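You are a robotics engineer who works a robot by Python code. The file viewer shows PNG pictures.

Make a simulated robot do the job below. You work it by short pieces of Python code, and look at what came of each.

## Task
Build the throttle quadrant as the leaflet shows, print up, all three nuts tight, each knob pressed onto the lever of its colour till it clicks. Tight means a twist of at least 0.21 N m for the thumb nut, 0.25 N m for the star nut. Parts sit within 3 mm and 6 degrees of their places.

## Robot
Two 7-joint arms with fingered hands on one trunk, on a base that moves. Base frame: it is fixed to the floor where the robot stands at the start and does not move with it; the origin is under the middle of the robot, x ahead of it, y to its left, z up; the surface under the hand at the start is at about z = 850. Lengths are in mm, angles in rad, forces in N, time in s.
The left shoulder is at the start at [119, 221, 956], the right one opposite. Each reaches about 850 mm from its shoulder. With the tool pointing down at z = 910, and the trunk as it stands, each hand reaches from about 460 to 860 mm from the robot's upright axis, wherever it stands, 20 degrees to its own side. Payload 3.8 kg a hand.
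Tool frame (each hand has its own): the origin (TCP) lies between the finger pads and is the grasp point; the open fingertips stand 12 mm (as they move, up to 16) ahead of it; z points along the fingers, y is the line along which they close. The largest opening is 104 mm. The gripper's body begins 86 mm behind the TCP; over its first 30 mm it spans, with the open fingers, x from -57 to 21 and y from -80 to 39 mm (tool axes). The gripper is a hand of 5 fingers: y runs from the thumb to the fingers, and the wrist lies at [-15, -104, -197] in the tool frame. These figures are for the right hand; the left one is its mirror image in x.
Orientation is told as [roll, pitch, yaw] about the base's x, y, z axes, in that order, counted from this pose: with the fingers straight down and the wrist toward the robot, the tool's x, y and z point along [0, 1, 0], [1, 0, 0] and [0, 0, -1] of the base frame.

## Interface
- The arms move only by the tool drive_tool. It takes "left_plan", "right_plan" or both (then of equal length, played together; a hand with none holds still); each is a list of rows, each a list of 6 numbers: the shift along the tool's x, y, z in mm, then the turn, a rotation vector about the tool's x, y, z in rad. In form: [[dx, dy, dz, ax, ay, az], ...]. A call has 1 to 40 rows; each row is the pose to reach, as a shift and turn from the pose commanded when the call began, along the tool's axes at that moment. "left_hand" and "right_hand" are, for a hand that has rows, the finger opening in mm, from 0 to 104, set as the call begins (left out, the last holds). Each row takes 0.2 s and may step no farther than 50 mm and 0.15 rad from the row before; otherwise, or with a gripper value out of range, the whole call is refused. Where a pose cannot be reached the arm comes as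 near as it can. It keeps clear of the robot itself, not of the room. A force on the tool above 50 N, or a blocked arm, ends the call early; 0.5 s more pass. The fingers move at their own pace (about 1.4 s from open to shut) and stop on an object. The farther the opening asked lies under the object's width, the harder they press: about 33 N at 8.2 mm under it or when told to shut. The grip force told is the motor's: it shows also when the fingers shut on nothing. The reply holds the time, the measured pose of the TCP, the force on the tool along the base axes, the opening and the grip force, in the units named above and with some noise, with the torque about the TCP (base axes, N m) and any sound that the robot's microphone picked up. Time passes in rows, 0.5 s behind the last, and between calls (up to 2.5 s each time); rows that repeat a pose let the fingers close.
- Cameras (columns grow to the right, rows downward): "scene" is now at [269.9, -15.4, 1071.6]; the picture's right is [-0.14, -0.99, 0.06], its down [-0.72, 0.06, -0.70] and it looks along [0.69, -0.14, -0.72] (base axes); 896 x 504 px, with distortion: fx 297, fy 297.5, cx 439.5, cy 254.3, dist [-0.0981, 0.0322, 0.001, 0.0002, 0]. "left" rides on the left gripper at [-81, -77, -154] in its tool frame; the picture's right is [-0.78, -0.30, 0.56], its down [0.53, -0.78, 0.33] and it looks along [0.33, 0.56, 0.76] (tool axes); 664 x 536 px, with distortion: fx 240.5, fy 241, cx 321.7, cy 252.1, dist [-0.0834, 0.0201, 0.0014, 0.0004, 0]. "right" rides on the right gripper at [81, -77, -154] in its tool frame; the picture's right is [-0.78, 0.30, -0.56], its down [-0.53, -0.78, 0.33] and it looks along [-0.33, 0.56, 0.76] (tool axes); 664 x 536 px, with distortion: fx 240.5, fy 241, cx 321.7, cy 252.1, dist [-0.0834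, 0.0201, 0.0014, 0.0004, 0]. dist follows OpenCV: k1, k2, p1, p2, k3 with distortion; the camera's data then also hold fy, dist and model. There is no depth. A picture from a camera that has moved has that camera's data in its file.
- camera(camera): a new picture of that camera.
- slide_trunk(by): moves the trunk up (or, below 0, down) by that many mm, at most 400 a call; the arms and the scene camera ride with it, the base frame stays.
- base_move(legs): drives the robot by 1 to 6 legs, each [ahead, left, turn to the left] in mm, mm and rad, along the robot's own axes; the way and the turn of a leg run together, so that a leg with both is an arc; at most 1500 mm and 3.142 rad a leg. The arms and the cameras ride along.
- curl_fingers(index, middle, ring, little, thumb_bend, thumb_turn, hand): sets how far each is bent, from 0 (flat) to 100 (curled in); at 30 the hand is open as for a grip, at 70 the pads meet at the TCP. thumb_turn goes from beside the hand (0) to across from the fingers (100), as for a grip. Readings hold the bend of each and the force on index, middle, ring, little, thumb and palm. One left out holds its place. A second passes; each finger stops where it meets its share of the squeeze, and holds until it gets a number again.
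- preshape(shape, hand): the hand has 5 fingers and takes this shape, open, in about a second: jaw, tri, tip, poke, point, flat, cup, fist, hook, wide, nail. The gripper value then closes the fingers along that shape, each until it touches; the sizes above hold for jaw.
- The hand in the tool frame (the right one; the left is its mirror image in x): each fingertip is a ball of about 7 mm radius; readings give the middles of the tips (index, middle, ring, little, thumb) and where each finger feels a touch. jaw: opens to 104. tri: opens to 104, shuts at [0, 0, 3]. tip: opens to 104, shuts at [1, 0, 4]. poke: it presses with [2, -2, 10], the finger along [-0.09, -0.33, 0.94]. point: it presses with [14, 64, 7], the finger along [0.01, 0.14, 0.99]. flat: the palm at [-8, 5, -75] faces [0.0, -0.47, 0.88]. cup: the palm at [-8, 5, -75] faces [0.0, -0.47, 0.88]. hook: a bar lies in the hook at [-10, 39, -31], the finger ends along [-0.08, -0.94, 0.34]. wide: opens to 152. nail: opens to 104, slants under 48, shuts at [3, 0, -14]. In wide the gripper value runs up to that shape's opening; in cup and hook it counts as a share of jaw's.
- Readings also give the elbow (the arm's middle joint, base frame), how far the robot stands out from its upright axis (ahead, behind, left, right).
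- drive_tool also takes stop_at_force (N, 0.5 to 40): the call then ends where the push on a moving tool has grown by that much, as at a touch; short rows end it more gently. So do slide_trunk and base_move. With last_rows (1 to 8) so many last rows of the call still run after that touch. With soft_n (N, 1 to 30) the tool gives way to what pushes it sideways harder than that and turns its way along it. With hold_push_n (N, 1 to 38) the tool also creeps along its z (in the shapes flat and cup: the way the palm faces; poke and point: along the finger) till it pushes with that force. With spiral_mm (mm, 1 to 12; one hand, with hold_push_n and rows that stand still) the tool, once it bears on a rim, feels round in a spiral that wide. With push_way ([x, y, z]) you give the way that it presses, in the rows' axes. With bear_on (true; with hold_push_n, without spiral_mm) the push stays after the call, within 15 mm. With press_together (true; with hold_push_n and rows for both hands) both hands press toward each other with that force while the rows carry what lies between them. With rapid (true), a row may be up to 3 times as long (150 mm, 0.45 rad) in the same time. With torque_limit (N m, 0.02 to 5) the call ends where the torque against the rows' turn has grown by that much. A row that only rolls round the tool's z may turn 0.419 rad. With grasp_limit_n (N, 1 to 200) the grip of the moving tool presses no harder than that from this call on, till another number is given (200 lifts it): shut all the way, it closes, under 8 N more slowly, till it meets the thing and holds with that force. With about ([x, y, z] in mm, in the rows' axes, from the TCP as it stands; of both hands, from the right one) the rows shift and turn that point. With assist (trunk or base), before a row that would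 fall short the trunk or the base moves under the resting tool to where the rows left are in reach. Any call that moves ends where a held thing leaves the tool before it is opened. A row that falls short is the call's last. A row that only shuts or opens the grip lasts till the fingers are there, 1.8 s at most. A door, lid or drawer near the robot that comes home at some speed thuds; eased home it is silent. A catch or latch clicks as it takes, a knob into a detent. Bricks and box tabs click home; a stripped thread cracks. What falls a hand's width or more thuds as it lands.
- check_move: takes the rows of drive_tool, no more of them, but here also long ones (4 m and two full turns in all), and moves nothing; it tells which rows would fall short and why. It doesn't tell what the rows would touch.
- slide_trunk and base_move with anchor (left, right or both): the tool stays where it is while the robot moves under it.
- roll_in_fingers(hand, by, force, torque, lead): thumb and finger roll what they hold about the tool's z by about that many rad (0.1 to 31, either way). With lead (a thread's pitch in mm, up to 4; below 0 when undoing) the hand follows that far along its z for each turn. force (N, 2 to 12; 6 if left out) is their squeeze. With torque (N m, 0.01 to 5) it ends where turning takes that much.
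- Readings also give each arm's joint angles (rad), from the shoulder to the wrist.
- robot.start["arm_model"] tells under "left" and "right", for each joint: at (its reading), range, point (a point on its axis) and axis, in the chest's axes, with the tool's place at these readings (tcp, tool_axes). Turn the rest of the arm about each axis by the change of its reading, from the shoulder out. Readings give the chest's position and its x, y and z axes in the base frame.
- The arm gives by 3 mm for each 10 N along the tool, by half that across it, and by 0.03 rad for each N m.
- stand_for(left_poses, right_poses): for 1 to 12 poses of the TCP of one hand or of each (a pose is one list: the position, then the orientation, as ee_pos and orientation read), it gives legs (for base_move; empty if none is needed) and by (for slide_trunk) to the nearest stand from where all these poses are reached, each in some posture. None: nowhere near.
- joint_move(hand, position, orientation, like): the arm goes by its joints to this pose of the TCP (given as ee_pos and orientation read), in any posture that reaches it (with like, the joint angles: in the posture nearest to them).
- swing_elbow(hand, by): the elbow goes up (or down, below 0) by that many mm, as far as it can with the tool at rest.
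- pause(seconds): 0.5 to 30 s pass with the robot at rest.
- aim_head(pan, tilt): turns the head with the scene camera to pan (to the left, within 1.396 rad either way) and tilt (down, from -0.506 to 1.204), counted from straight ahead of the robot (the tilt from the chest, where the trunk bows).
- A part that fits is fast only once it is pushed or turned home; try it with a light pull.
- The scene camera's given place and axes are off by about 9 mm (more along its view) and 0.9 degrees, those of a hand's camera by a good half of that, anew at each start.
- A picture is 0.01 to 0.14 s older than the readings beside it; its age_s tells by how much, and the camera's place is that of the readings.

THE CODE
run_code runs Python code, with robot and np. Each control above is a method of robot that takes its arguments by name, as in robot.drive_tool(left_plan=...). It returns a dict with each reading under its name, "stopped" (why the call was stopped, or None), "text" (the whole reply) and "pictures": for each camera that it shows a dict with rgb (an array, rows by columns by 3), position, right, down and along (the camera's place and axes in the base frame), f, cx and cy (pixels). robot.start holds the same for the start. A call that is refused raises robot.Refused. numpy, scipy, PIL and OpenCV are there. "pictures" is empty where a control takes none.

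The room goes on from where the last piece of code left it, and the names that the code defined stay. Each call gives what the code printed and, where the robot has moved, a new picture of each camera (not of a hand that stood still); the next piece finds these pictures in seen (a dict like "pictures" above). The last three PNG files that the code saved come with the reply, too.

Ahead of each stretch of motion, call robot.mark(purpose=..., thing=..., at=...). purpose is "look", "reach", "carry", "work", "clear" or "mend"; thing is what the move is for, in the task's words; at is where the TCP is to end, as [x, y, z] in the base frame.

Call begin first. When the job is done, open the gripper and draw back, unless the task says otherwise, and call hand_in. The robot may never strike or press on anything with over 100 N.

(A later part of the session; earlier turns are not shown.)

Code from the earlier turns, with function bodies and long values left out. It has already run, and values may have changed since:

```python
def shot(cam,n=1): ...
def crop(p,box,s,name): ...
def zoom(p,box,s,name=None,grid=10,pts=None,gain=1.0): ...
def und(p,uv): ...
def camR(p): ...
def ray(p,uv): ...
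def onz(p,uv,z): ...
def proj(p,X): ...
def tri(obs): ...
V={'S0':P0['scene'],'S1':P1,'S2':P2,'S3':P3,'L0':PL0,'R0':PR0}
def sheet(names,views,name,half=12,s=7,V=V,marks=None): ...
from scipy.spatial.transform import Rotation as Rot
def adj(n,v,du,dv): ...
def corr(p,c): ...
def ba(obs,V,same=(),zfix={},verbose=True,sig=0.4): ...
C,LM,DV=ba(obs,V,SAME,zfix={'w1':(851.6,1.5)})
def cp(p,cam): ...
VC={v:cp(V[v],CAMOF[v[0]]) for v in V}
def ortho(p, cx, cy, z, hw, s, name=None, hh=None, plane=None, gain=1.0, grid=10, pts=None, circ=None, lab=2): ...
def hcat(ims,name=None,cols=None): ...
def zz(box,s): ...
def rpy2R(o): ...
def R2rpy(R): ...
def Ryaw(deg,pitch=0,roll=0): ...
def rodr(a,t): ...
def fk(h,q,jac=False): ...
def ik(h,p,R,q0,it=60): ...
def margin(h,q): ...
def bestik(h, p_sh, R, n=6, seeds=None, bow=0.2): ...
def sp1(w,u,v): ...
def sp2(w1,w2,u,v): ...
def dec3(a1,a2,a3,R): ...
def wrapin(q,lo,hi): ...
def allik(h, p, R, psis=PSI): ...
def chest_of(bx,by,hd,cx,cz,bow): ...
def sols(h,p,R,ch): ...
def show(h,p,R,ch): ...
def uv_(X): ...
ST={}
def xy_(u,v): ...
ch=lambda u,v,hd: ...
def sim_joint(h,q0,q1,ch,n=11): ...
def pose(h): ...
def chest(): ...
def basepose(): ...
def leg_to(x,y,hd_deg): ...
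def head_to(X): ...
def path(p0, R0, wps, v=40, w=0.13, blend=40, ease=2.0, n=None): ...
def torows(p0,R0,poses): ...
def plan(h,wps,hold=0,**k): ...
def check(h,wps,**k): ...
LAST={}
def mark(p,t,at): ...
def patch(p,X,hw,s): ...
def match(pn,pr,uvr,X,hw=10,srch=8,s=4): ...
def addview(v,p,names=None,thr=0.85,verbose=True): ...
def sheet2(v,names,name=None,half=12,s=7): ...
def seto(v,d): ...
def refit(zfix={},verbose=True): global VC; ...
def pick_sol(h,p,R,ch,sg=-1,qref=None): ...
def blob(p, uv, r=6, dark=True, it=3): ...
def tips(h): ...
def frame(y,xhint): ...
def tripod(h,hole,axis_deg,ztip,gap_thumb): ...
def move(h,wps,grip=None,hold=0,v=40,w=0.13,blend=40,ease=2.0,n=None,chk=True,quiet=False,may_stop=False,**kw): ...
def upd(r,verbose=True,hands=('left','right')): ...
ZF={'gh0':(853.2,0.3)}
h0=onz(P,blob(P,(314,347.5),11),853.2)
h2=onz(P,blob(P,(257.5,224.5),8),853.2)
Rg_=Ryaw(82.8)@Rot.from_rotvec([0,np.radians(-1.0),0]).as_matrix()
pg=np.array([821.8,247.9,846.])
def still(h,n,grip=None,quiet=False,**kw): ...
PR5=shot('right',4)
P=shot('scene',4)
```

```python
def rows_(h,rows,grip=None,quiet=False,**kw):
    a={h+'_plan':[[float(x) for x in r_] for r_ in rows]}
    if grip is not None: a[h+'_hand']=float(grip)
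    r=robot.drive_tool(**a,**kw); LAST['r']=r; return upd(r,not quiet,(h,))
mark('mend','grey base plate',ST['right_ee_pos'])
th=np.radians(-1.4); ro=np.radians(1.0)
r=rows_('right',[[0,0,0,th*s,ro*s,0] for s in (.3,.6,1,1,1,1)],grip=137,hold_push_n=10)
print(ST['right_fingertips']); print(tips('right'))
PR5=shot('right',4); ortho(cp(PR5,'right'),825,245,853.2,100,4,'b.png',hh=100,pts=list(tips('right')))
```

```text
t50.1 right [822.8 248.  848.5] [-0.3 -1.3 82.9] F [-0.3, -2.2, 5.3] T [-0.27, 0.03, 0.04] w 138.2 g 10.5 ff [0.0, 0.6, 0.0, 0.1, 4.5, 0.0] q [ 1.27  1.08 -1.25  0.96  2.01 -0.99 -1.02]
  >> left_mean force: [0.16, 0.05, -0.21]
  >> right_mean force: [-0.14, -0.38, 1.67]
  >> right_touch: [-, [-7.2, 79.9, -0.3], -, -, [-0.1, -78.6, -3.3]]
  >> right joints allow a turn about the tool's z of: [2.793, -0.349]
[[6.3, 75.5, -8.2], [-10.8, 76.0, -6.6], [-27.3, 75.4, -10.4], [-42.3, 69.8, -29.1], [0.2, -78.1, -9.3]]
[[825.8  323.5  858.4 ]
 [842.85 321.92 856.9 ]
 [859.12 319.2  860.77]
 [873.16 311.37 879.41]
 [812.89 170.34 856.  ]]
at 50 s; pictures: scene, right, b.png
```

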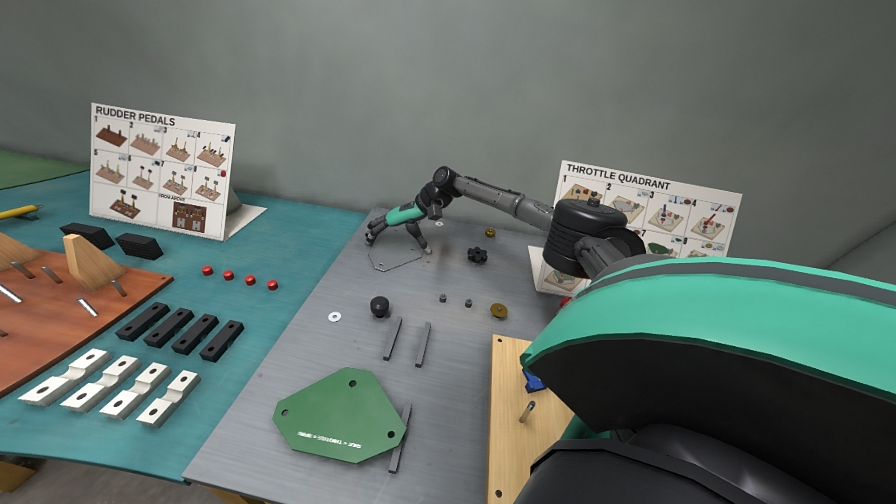

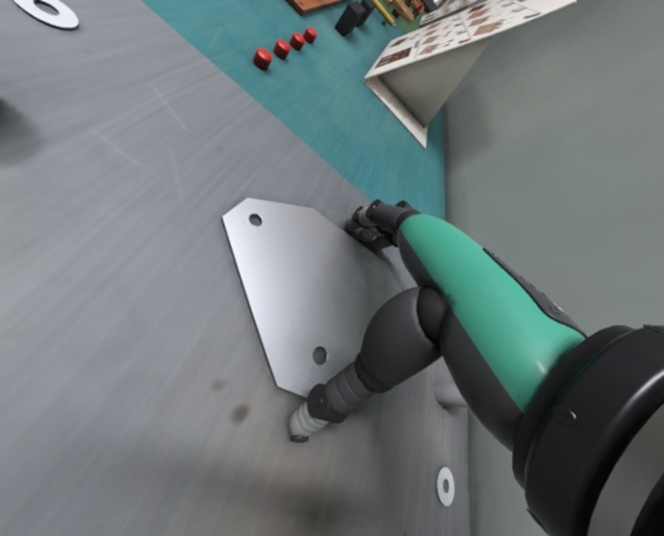

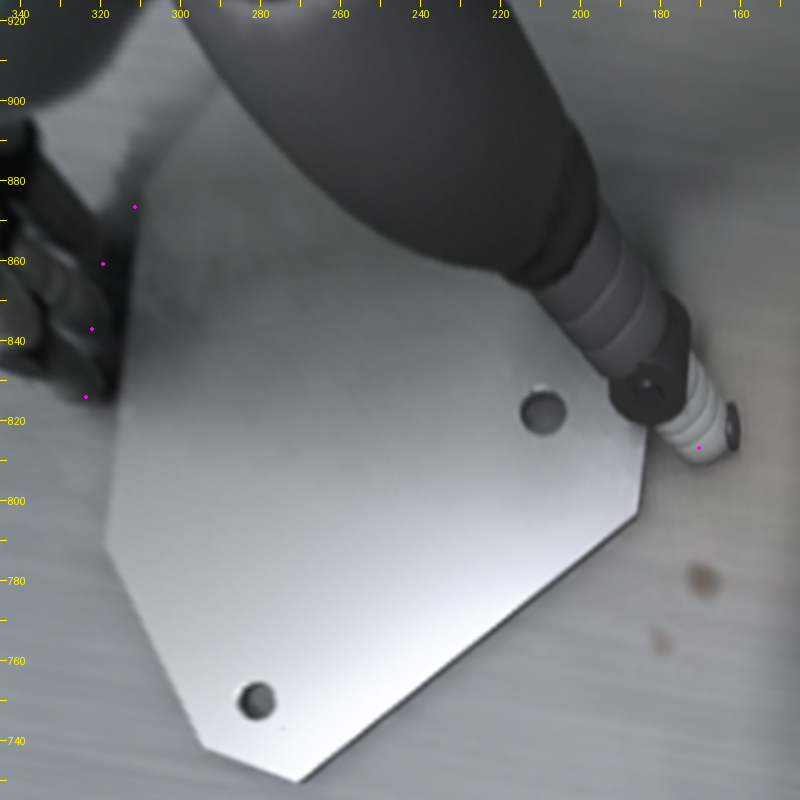

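```python
mark('reach','grey base plate',ST['right_ee_pos'])
r=still('right',9,grip=114,hold_push_n=10)
def touches(h):
    l=[x for x in LAST['r']['text'].split('\n') if x.startswith(h+'_touch')]
    if not l: return None
    T=eval(l[0].split(':',1)[1].replace('-,','None,').replace('-]','None]')); p,R=pose(h)
    return [None if t is None else (p+R@np.array(t)).round(1) for t in T]
print(ST['right_fingertips']); print(tips('right')); print(touches('right'))
PR5=shot('right',4); ortho(cp(PR5,'right'),825,245,853.2,100,4,'b.png',hh=100,pts=list(tips('right')))
P=shot('scene',4); zoom(P,(355,180,465,280),8,'a.png',gain=1.5)
```

```text
t52.6 right [822.5 248.1 862.7] [-0.6 -2.4 82.8] F [0.5, 0.7, 9.5] T [0.31, -0.06, 0.01] w 95.9 g 1.2 ff [3.2, 4.5, 0.1, 0.1, 2.0, 0.0] q [ 1.28  1.1  -1.23  0.98  2.01 -0.99 -1.01]
  >> left_mean force: [-0.1, -0.02, -0.07]
  >> right_mean force: [-0.53, -3.7, 14.55]
  >> right_touch: [[5.6, 50.3, 11.1], [-7.7, 56.5, 10.6], -, -, [-0.1, -51.3, 6.6]]
  >> right joints allow a turn about the tool's z of: [2.793, -0.349]
[[6.6, 50.5, 4.1], [-10.6, 55.6, 2.7], [-28.8, 48.0, 0.9], [-42.6, 47.4, -13.4], [-1.3, -56.0, 2.5]]
[[822.35 299.15 860.65]
 [840.03 301.99 862.45]
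 [857.1  292.09 864.13]
 [870.48 289.18 878.55]
 [816.81 192.53 857.87]]
[array([823.4, 299.1, 853.7]), array([837.4, 303.6, 854.6]), None, None, array([816.3, 197.5, 854. ])]
at 53 s; pictures: scene, right, b.png, a.png
```

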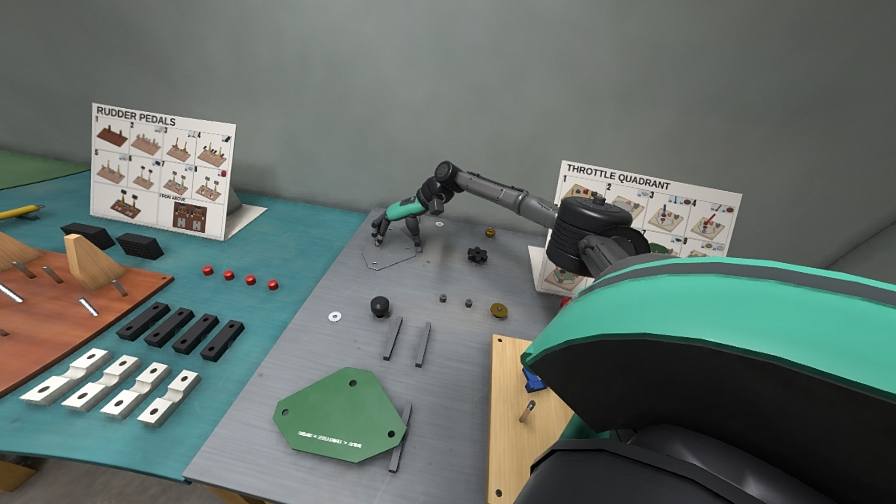

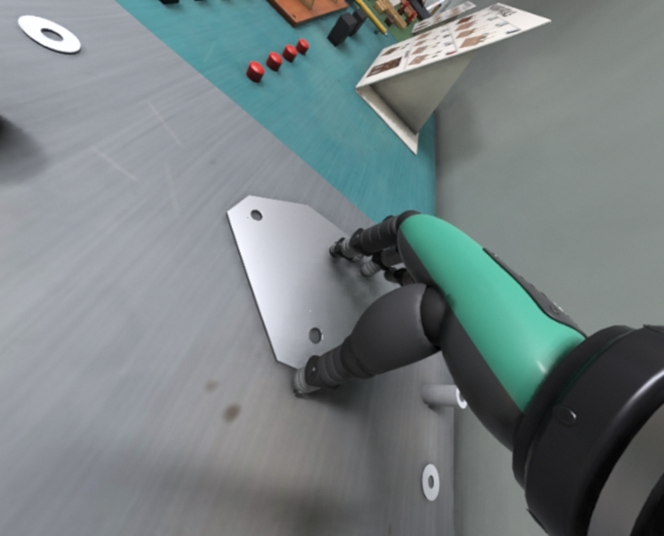

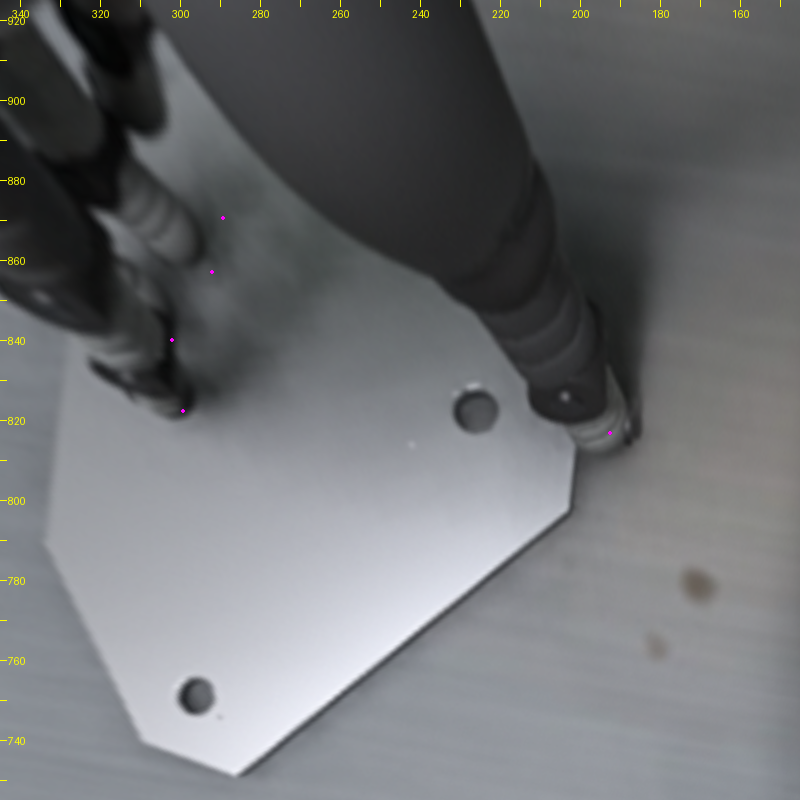

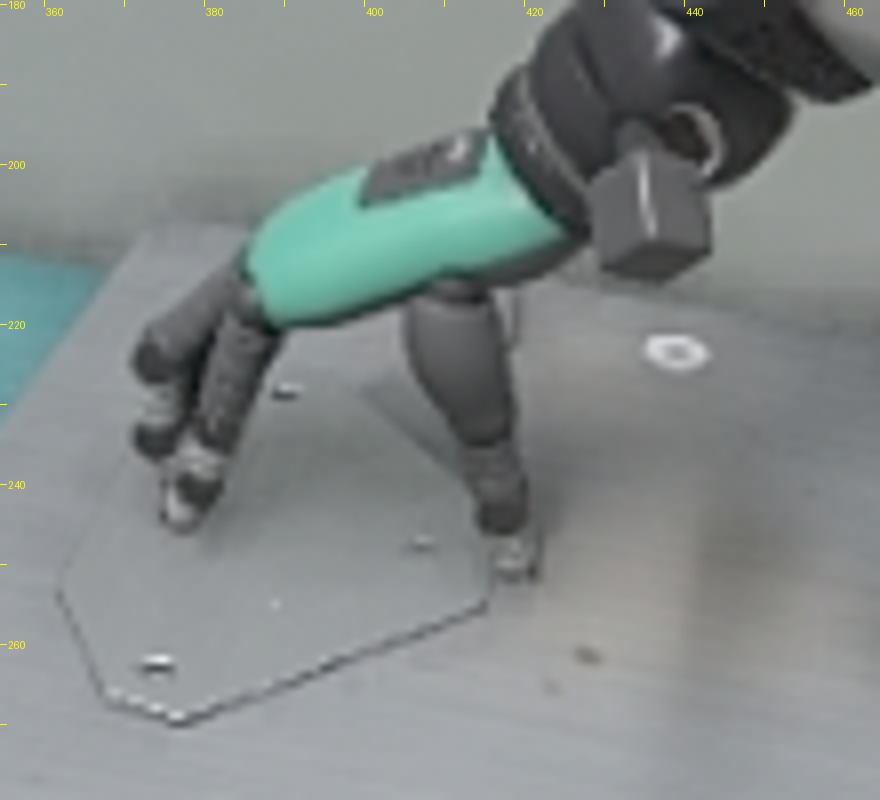

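```python
PLx=shot('left',3); PLc=cp(PLx,'left')
zoom(PLx,(440,0,664,420),3,'a.png',gain=1.2)
zoom(V['R2'],(0,150,400,340),3,'b.png',gain=1.2)
zoom(V['S5'],(130,190,400,504),4,'c.png',gain=1.2)
```

```text
at 53 s; pictures: a.png, b.png, c.png
```

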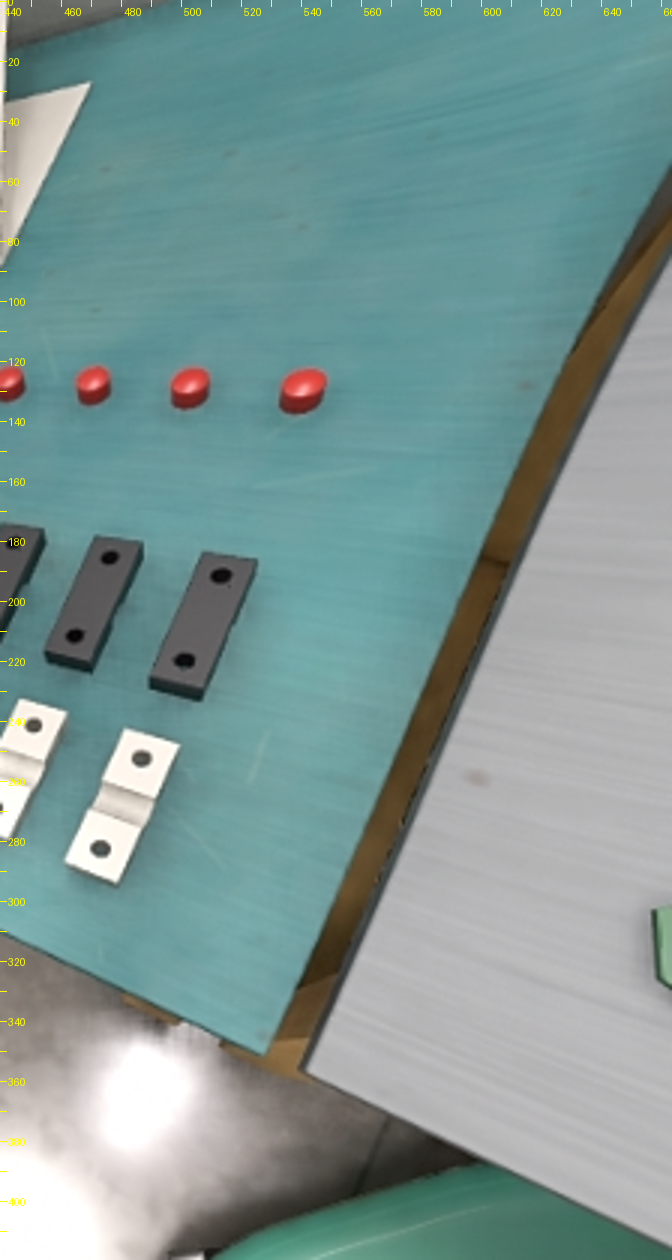

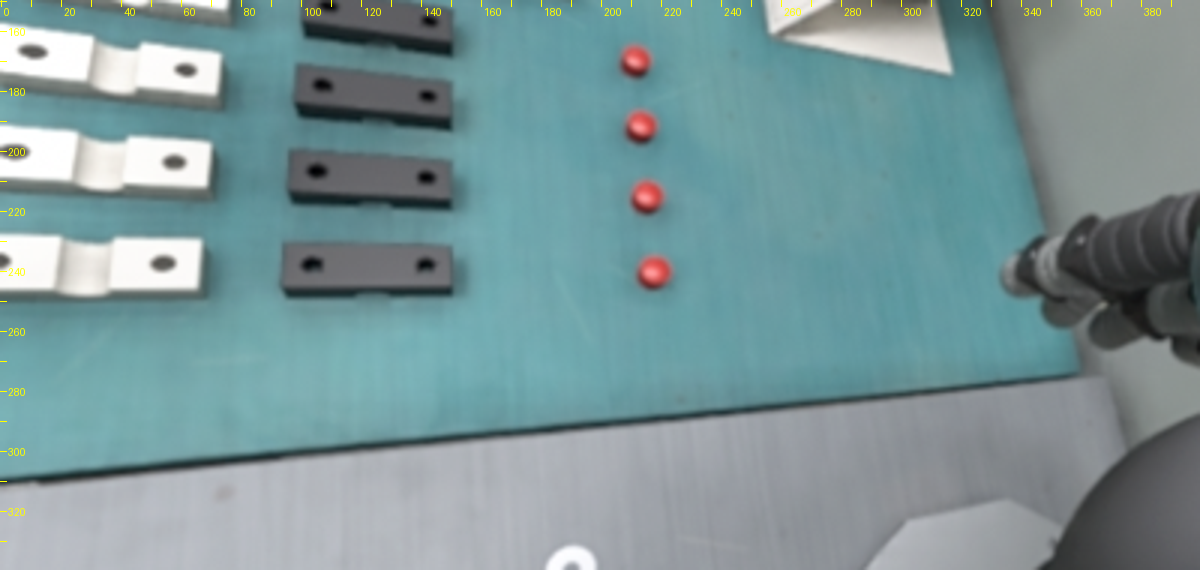

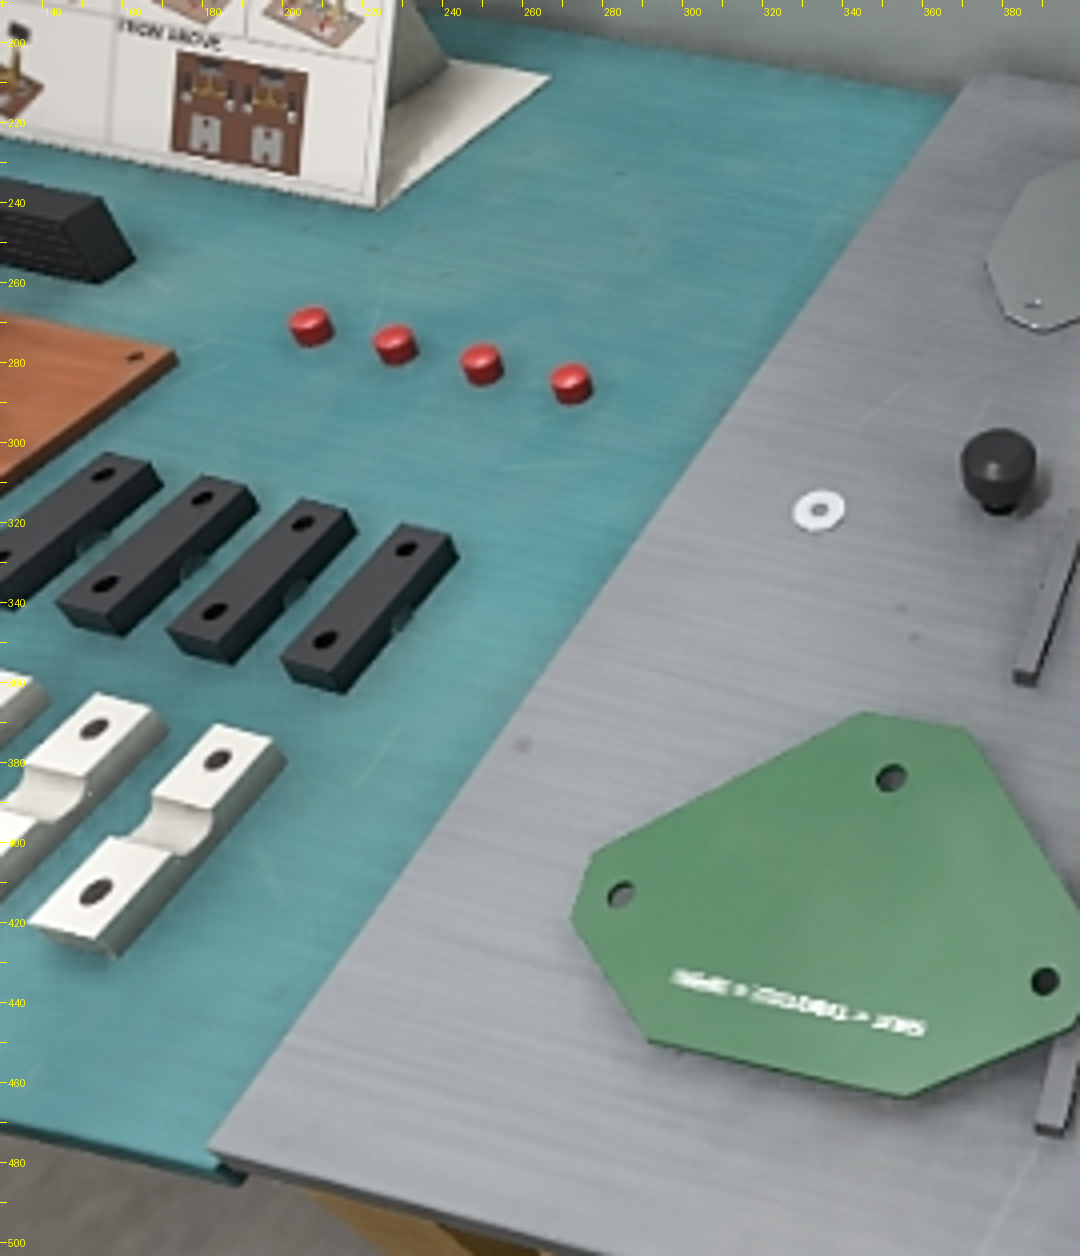

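```python
a=zz((440,0),3);b=zz((0,150),3);c=zz((130,190),4)
for nm,o in {'teal leaflet foot':[(PLc,a(91,83)),(VC['R2'],b(953,74)),(VC['S5'],c(551,76))],'our corner':[(PLc,a(305,1070)),(VC['S5'],c(210,1146)),(VC['L0'],(304,496))],'teal corner':[(PLc,a(265,1055)),(VC['S5'],c(247,1176))],'black blk hole':[(PLc,a(221,576)),(VC['R2'],b(426,265)),(VC['S5'],c(406,549))]}.items():
    X,res=tri(o); print(nm,X.round(1),uv_(X).round(0),np.abs(res).max())
print('left edge',uv_(onz(VC['R2'],[b(400,459),b(800,410),b(1090,378)],850)))
print('left edge S5',uv_(onz(VC['S5'],[c(520,700),c(730,410),c(975,76)],850)))
print('teal edge',uv_(onz(VC['R2'],[b(400,452),b(800,404),b(1078,373)],805)))
P=cp(PR5,'right'); h0=onz(P,blob(P,(315.5,336),11),853.6); h2=onz(P,blob(P,(256.5,215.5),8),853.6); print(h0,h2,uv_(h0),np.degrees(np.arctan2(*(h2-h0)[1::-1]))-52.0)
```

```text
teal leaflet foot [1018.6  679.2  821. ] [892. 839.] 0.3
our corner [319.1 465.7 846.3] [237. 512.] 1.0
teal corner [322.7 475.  800.2] [239. 522.] 0.3
black blk hole [553.9 533.5 836.3] [458. 618.] 0.3
left edge [[445.78 506.41]
 [664.96 510.98]
 [940.12 511.88]]
left edge S5 [[395.04 512.03]
 [571.46 510.41]
 [951.69 509.81]]
teal edge [[443.29 518.04]
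 [685.17 523.59]
 [972.77 526.3 ]]
[821.75 225.92 853.6 ] [750.75 295.58 853.6 ] [772.88 359.12] 83.5464187326154
at 53 s; pictures: none, as the robot has not moved
```

```python
p,R=pose('right'); vdir=np.r_[xy_(0,1),0]; udir=np.r_[xy_(1,0),0]
tgt=p+61*vdir+[0,0,0.5]
mark('mend','grey base plate',tgt)
r=move('right',[(tgt,rodr(np.array([0,0,1.]),np.radians(-2))@R)],v=9,may_stop=True)
print(tips('right')); print(touches('right'))
PR5=shot('right',4); ortho(cp(PR5,'right'),835,320,853.6,100,4,'b.png',hh=100,pts=list(tips('right'))+[xy_(u,511) for u in range(680,900,10)])
```

```text
t54.9 right [832.  305.4 862.8] [-0.2 -2.3 80.6] F [-1.0, -4.7, 11.3] T [0.28, -0.11, 0.01] w 99.3 g 1.1 ff [2.0, 6.8, 0.1, 0.0, 3.3, 0.1] q [ 1.35  0.9  -1.24  0.79  1.92 -1.   -0.95]
  >> right_touch: [[5.7, 48.8, 11.4], [-8.8, 52.7, 11.0], -, -, [0.0, -55.8, 6.8]]
  >> right joints allow a turn about the tool's z of: [2.443, -0.175]
[[833.94 353.14 858.37]
 [851.37 354.46 862.31]
 [868.24 348.05 863.94]
 [881.61 344.65 878.25]
 [822.78 246.53 858.62]]
[array([834.4, 354.9, 853.3]), array([849.4, 356.3, 854. ]), None, None, array([823. , 250.7, 853.8])]
at 55 s; pictures: scene, right, b.png
```

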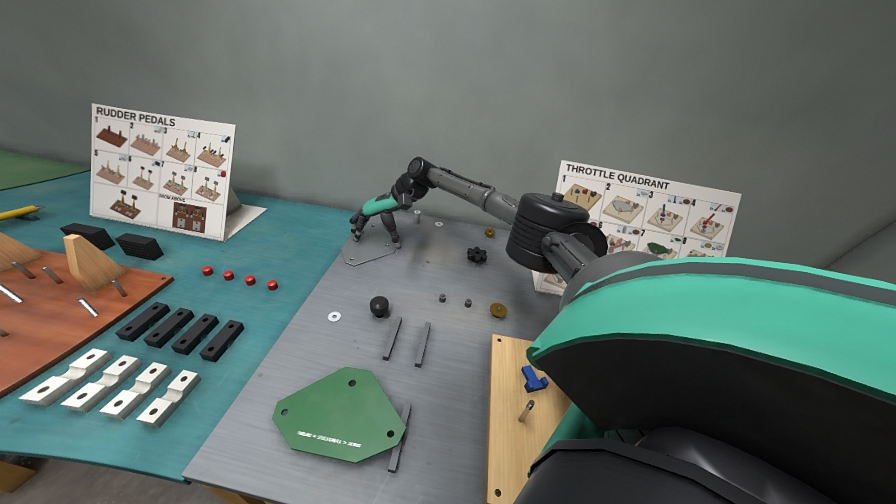

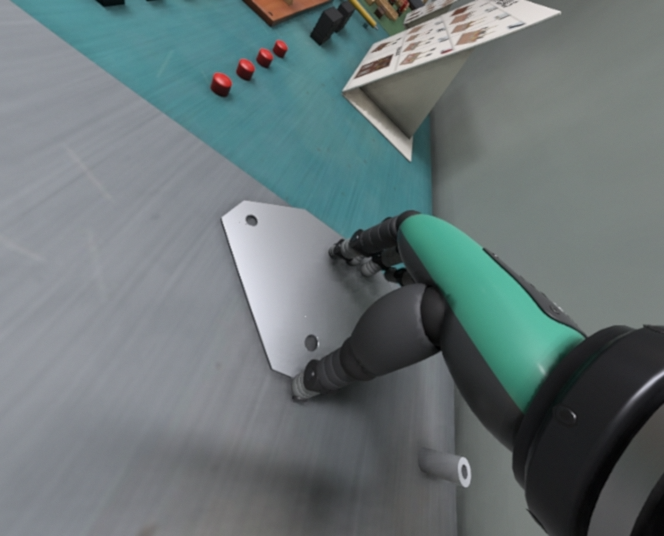

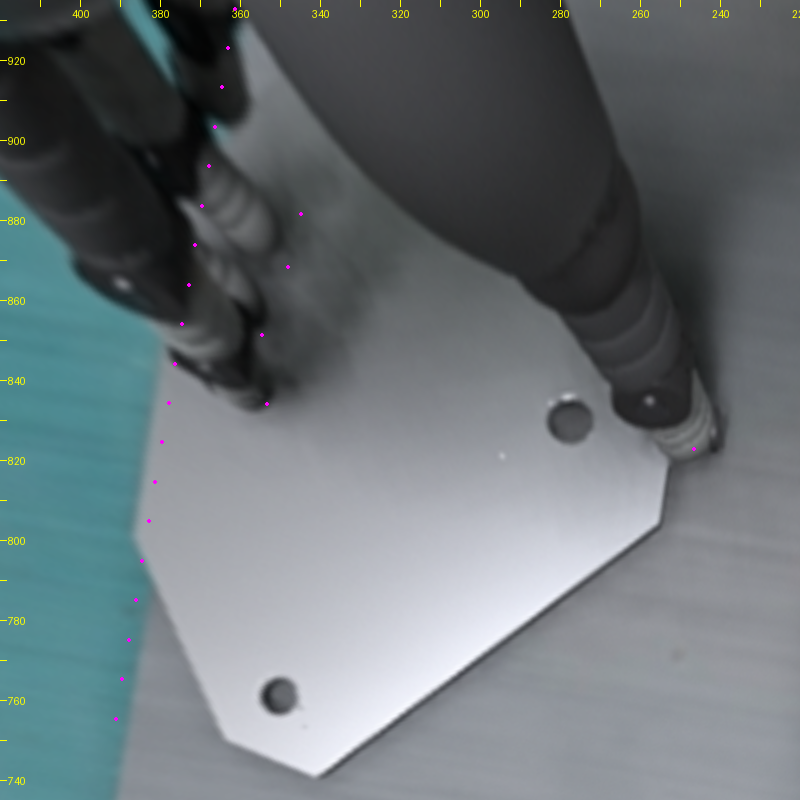

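```python
p,R=pose('right')
mark('mend','grey base plate',p+10*vdir)
r=move('right',[(p+10*vdir+[0,0,1],R)],v=6,may_stop=True,quiet=True)
p,R=pose('right')
P=cp(shot('right',3),'right'); h0=onz(P,blob(P,(311.5,343),11),853.6); h2=onz(P,blob(P,(251,220),8),853.6); ang=np.degrees(np.arctan2(*(h2-h0)[1::-1]))-52.0; print(h0,h2,uv_(h0),ang)
axd=np.array([np.cos(np.radians(ang)),np.sin(np.radians(ang)),0]); lxd=np.cross([0,0,1],axd)
pg=h0+axd*(39+4)+lxd*5; pg[2]=868
mark('reach','grey base plate',pg)
r=move('right',[(p+[0,0,14],R),(pg+[0,0,3.4],Ryaw(ang))],grip=141,v=8,w=0.04,hold=2,may_stop=True)
print(ST['right_fingertips']);print(tips('right'))
PR5=shot('right',4); ortho(cp(PR5,'right'),835,320,853.6,100,4,'b.png',hh=100,pts=list(tips('right'))+[xy_(u,511) for u in range(680,900,10)])
```

```text
>> right_touch: [[6.1, 59.0, 8.1], -, -, -, [0.7, -64.6, 4.9]]
[828.26 278.08 853.6 ] [759.93 350.43 853.6 ] [770.64 411.64] 81.36222546763258
t57.5 right [829.1 322.1 866.6] [-0.2 -0.1 81.2] F [0.5, 0.1, 0.3] T [0.01, 0.01, 0.0] w 141.1 g 0.0 ff [0.0, 0.1, 0.0, 0.0, 0.1, 0.0] q [ 1.39  0.85 -1.26  0.76  1.87 -1.02 -0.91]
  >> left_mean force: [-0.05, 0.11, 0.16]
  >> right_mean force: [0.11, -0.04, 0.15]
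  >> right joints allow a turn about the tool's z of: [2.269, -0.175]
[[5.6, 77.1, -10.3], [-10.6, 78.3, -8.0], [-27.4, 78.1, -11.8], [-45.1, 73.8, -32.2], [-0.4, -78.8, -9.3]]
[[835.33 399.13 877.03]
 [851.54 397.84 874.8 ]
 [868.09 395.06 878.67]
 [884.84 388.08 899.13]
 [817.38 244.16 875.74]]
at 58 s; pictures: scene, right, b.png
```

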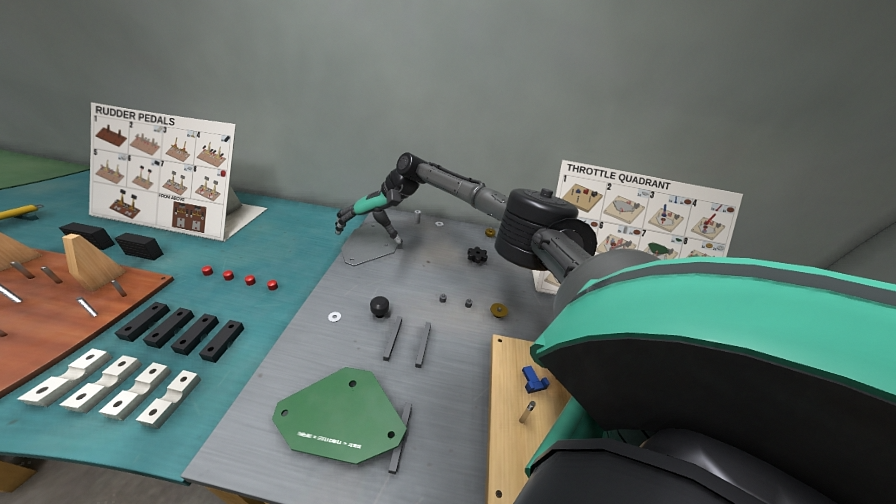

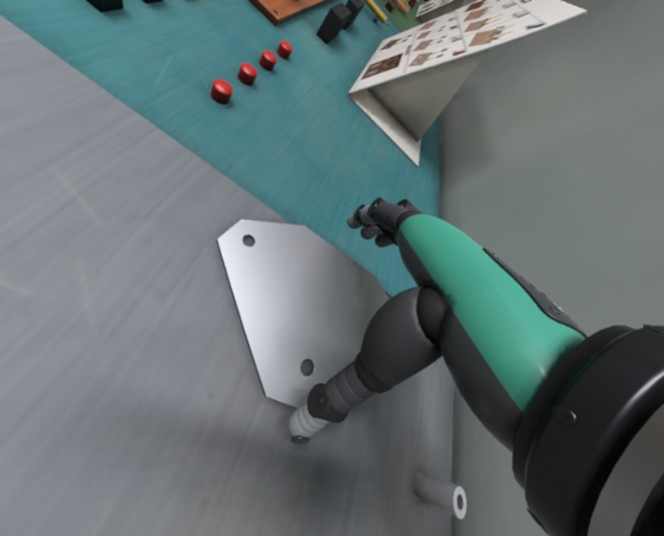

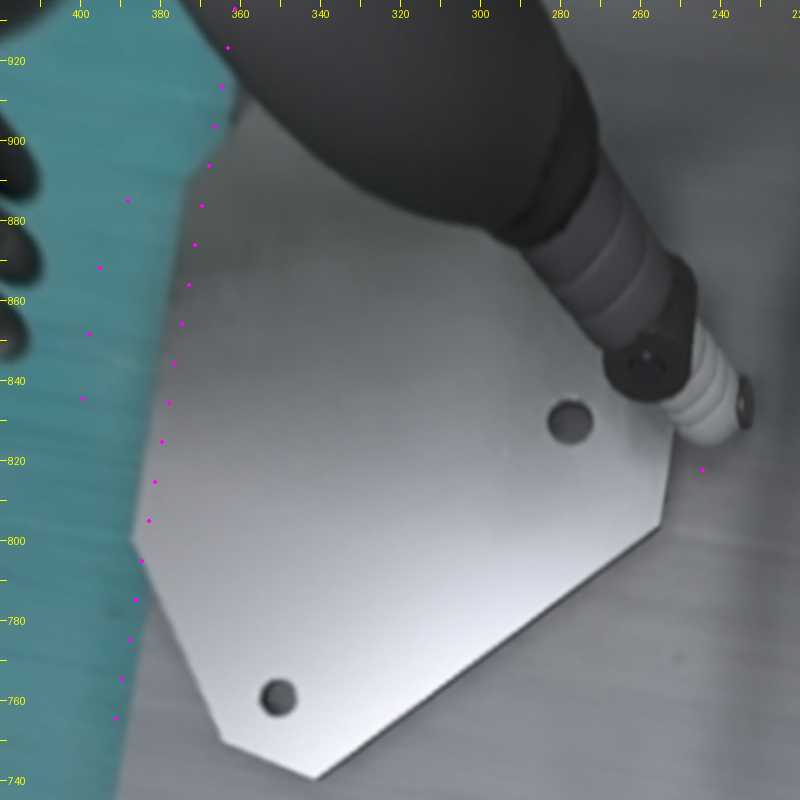

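```python
p,R=pose('right')
Rg_=Ryaw(81.4)@Rot.from_rotvec([np.radians(2.5),0,0]).as_matrix()
pg=p+1.0*axd; pg[2]=843.5
mark('reach','grey base plate',pg)
r=move('right',[(pg+[0,0,7],Rg_)],v=8,w=0.04,quiet=True)
r=move('right',[(pg+[0,0,-4],Rg_)],v=1.5,ease=0.01,stop_at_force=2.5)
print(tips('right'),touches('right'))
t=touches('right')
if t is None or (t[4] is not None and t[4][2]<851.5) or t[4] is None:
    r=still('right',9,grip=119,hold_push_n=4)
    print(ST['right_fingertips']); print(tips('right')); print(touches('right'))
PR5=shot('right',4); ortho(cp(PR5,'right'),835,320,853.6,100,4,'b.png',hh=100,pts=list(tips('right'))+[xy_(u,511) for u in range(680,900,10)])
P=shot('scene',4); zoom(P,(320,180,430,280),8,'a.png',gain=1.5)
```

```text
t61.1 right [830.1 322.7 842.5] [ 0.   2.8 81.2] F [0.8, 0.2, 1.4] T [-0.12, 0.02, 0.05] w 141.0 g 0.1 ff [0.0, 0.1, 0.0, 0.0, 1.8, 0.0] q [ 1.38  0.77 -1.26  0.64  1.85 -1.04 -0.95]
  >> right_touch: [-, -, -, -, [-0.2, -74.8, -5.4]]
  >> right joints allow a turn about the tool's z of: [2.269, 0.0]
  >> stopped in row 8 (right hand): the force on the tool changed by as much as was asked; the commanded pose now lies on the row's line, as far along as the tool got
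[[836.44 400.15 849.01]
 [852.62 398.75 846.66]
 [869.21 396.16 850.46]
 [886.2  390.19 871.05]
 [818.51 245.31 855.65]] [None, None, None, None, array([818.9, 249.1, 851.6])]
at 61 s; pictures: scene, right, b.png, a.png
```

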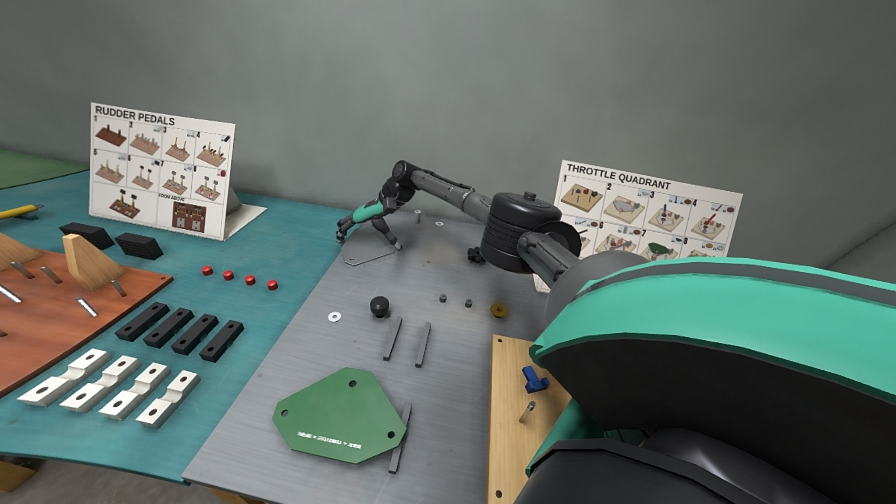

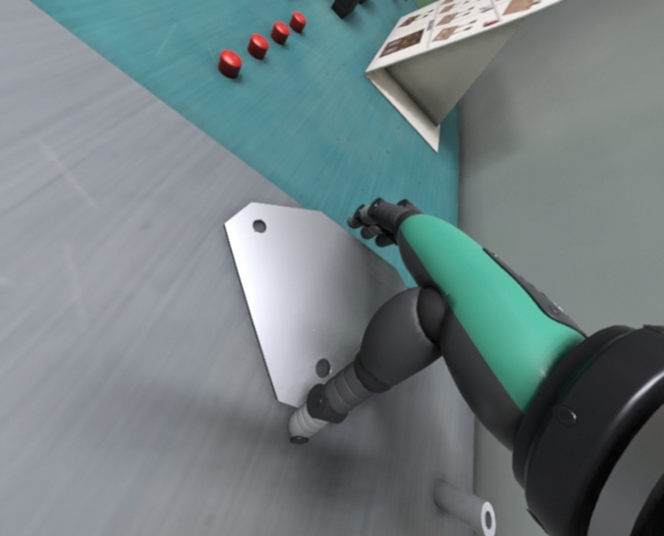

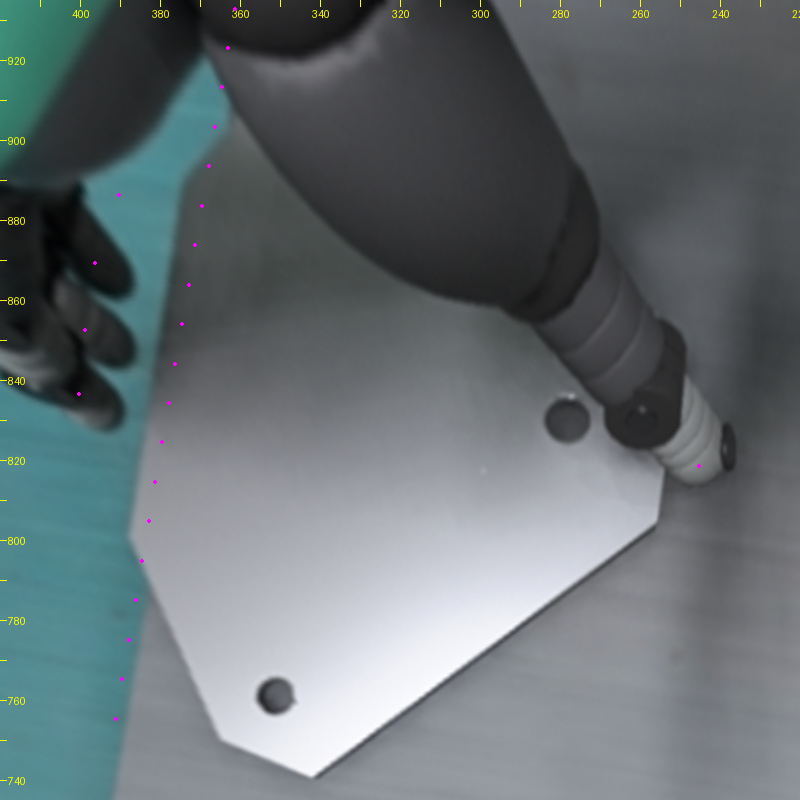

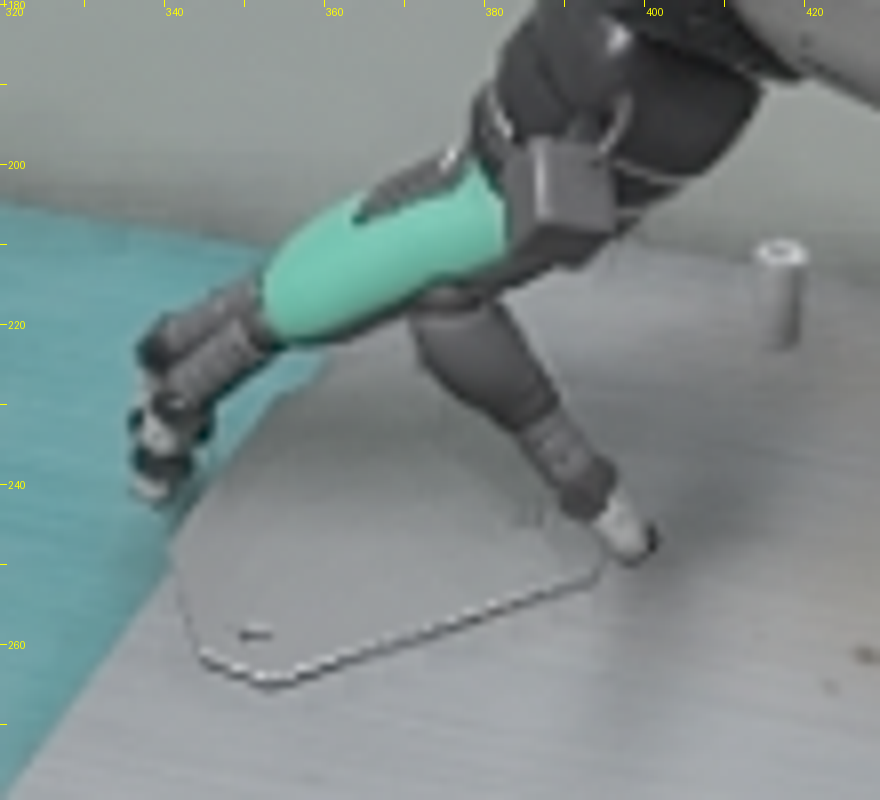

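```python
r=still('right',9,grip=119,hold_push_n=4)
print(ST['right_fingertips']); print(tips('right')); print(touches('right'))
PR5=shot('right',4); ortho(cp(PR5,'right'),835,320,853.6,100,4,'b.png',hh=100,pts=list(tips('right'))+[xy_(u,511) for u in range(680,900,10)])
P=shot('scene',4); zoom(P,(320,180,430,280),8,'a.png',gain=1.5)
```

```text
t64.2 right [829.6 323.1 847.1] [ 0.2  3.2 81.1] F [-1.1, -0.8, 4.0] T [-0.43, 0.15, 0.0] w 125.3 g 20.5 ff [9.8, 3.2, 3.1, 0.0, 18.5, 0.0] q [ 1.39  0.77 -1.26  0.64  1.84 -1.05 -0.93]
  >> left_mean force: [-0.06, -0.02, -0.09]
  >> right_mean force: [-0.16, -2.13, 5.48]
  >> right_touch: [[7.6, 63.1, -8.8], [-10.9, 63.7, -6.5], [-26.8, 63.9, -6.9], -, [0.0, -67.5, -2.8]]
  >> right joints allow a turn about the tool's z of: [2.269, 0.0]
[[6.3, 68.8, -3.1], [-10.7, 68.1, -1.9], [-27.5, 68.6, -6.0], [-42.4, 62.0, -23.2], [0.5, -70.4, -4.4]]
[[834.01 392.11 846.37]
 [850.68 388.73 845.14]
 [867.41 386.86 849.14]
 [881.33 378.98 866.62]
 [818.32 253.97 855.44]]
[array([831.9, 387. , 852.4]), array([850.3, 384.6, 850. ]), array([866. , 382.4, 850.3]), None, array([819.2, 256.7, 853.7])]
at 64 s; pictures: scene, right, b.png, a.png
```

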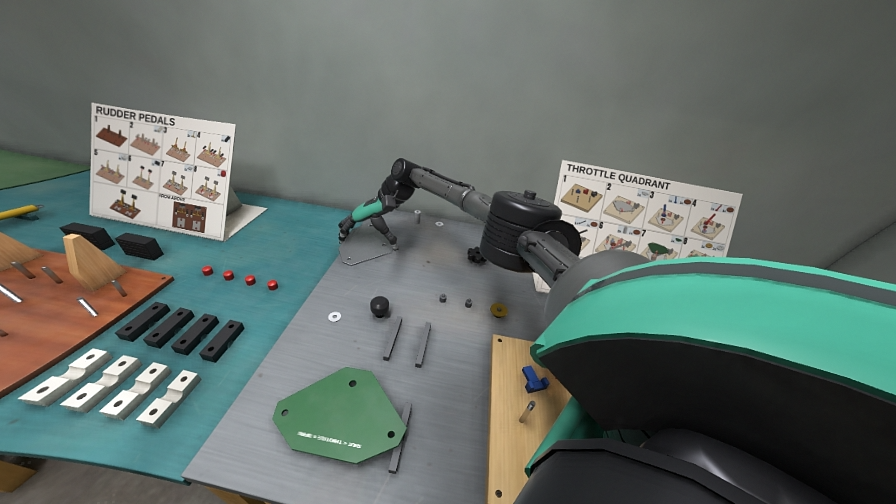

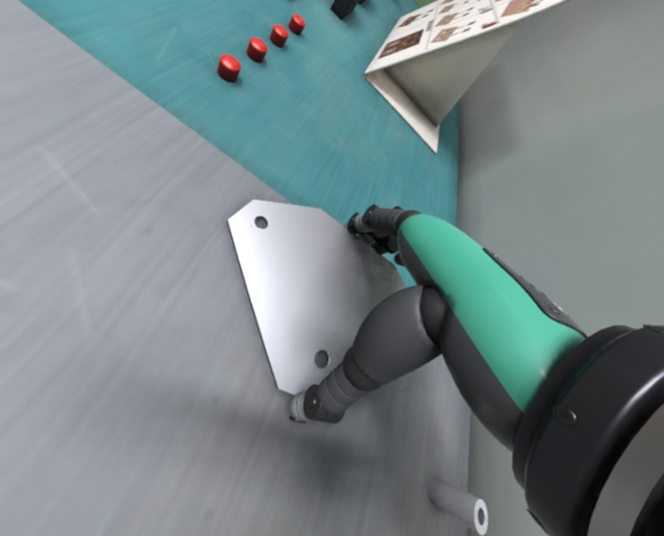

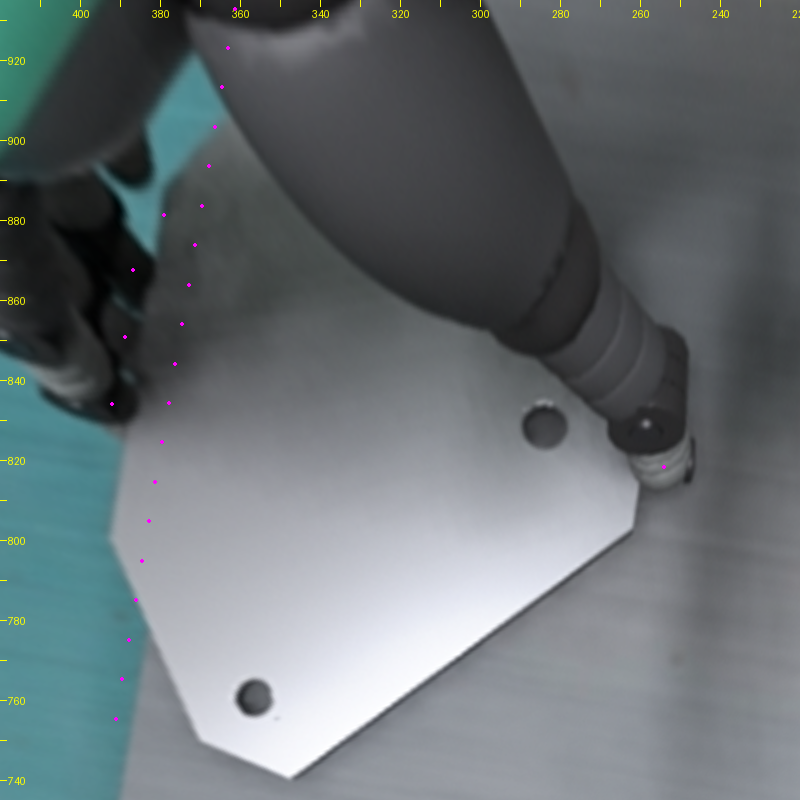

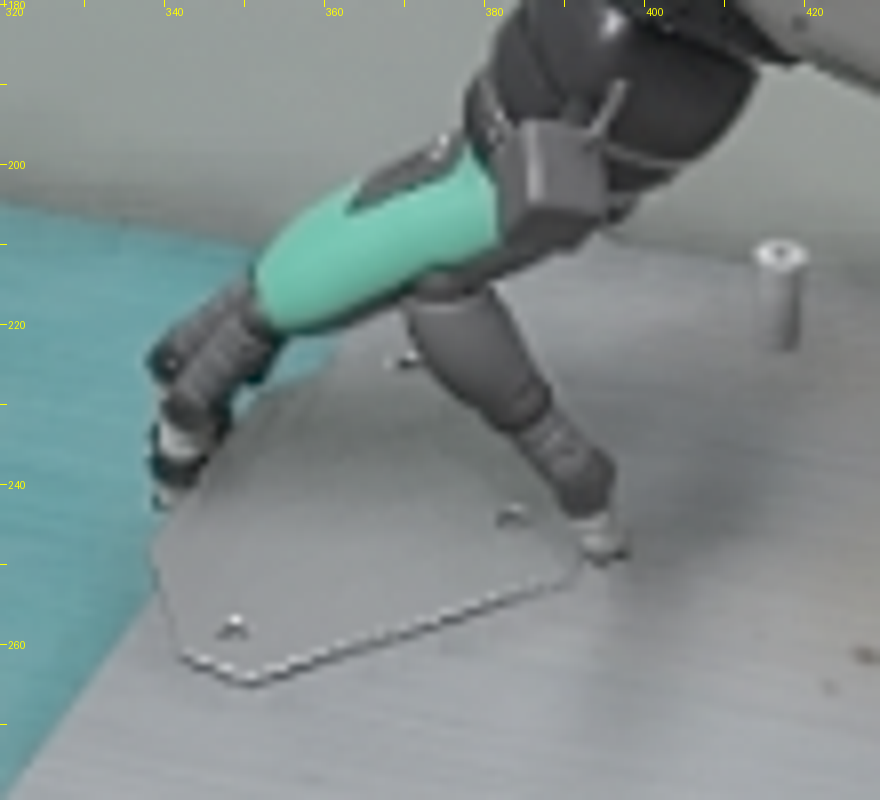

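```python
p,R=pose('right')
def in_tool(h,X): p,R=pose(h); return (np.asarray(X)-p)@R
P=cp(PR5,'right'); uv0=[blob(P,(321.5,358.5),11),blob(P,(261,222),8)]; print(uv0)
mark('carry','grey base plate',p+[0,0,22])
r=move('right',[(p+[0,0,22],R)],v=4,hold=3,may_stop=True)
print(ST['right_fingertips']); print(tips('right')); print(touches('right'))
PR6=shot('right',4); print(blob(PR6,uv0[0],11),blob(PR6,uv0[1],8))
P=shot('scene',4); zoom(P,(320,170,430,280),8,'a.png',gain=1.5)
```

```text
[(np.float64(321.06), np.float64(358.54)), (np.float64(260.74), np.float64(221.85))]
t66.3 right [830.4 322.  864.5] [-0.1  2.8 81.1] F [0.3, -0.5, 0.5] T [-0.01, 0.0, 0.0] w 119.8 g 0.0 ff [0.0, 0.0, 0.0, 0.0, 0.1, 0.1] q [ 1.41  0.8  -1.25  0.7   1.82 -1.07 -0.9 ]
  >> right joints allow a turn about the tool's z of: [2.269, -0.175]
  >> stopped in row 8 (right hand): the held thing left the tool; the commanded pose is now the measured one
[[6.2, 66.3, -2.2], [-11.3, 67.5, -0.1], [-26.5, 68.0, -3.3], [-43.0, 63.5, -24.2], [-0.2, -67.5, -2.6]]
[[834.5  388.49 863.44]
 [851.96 386.88 861.3 ]
 [867.08 385.18 864.49]
 [882.82 379.21 885.6 ]
 [820.22 255.48 870.4 ]]
None
(np.float64(319.43), np.float64(355.52)) (np.float64(260.09), np.float64(218.64))
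at 66 s; pictures: scene, right, a.png
```

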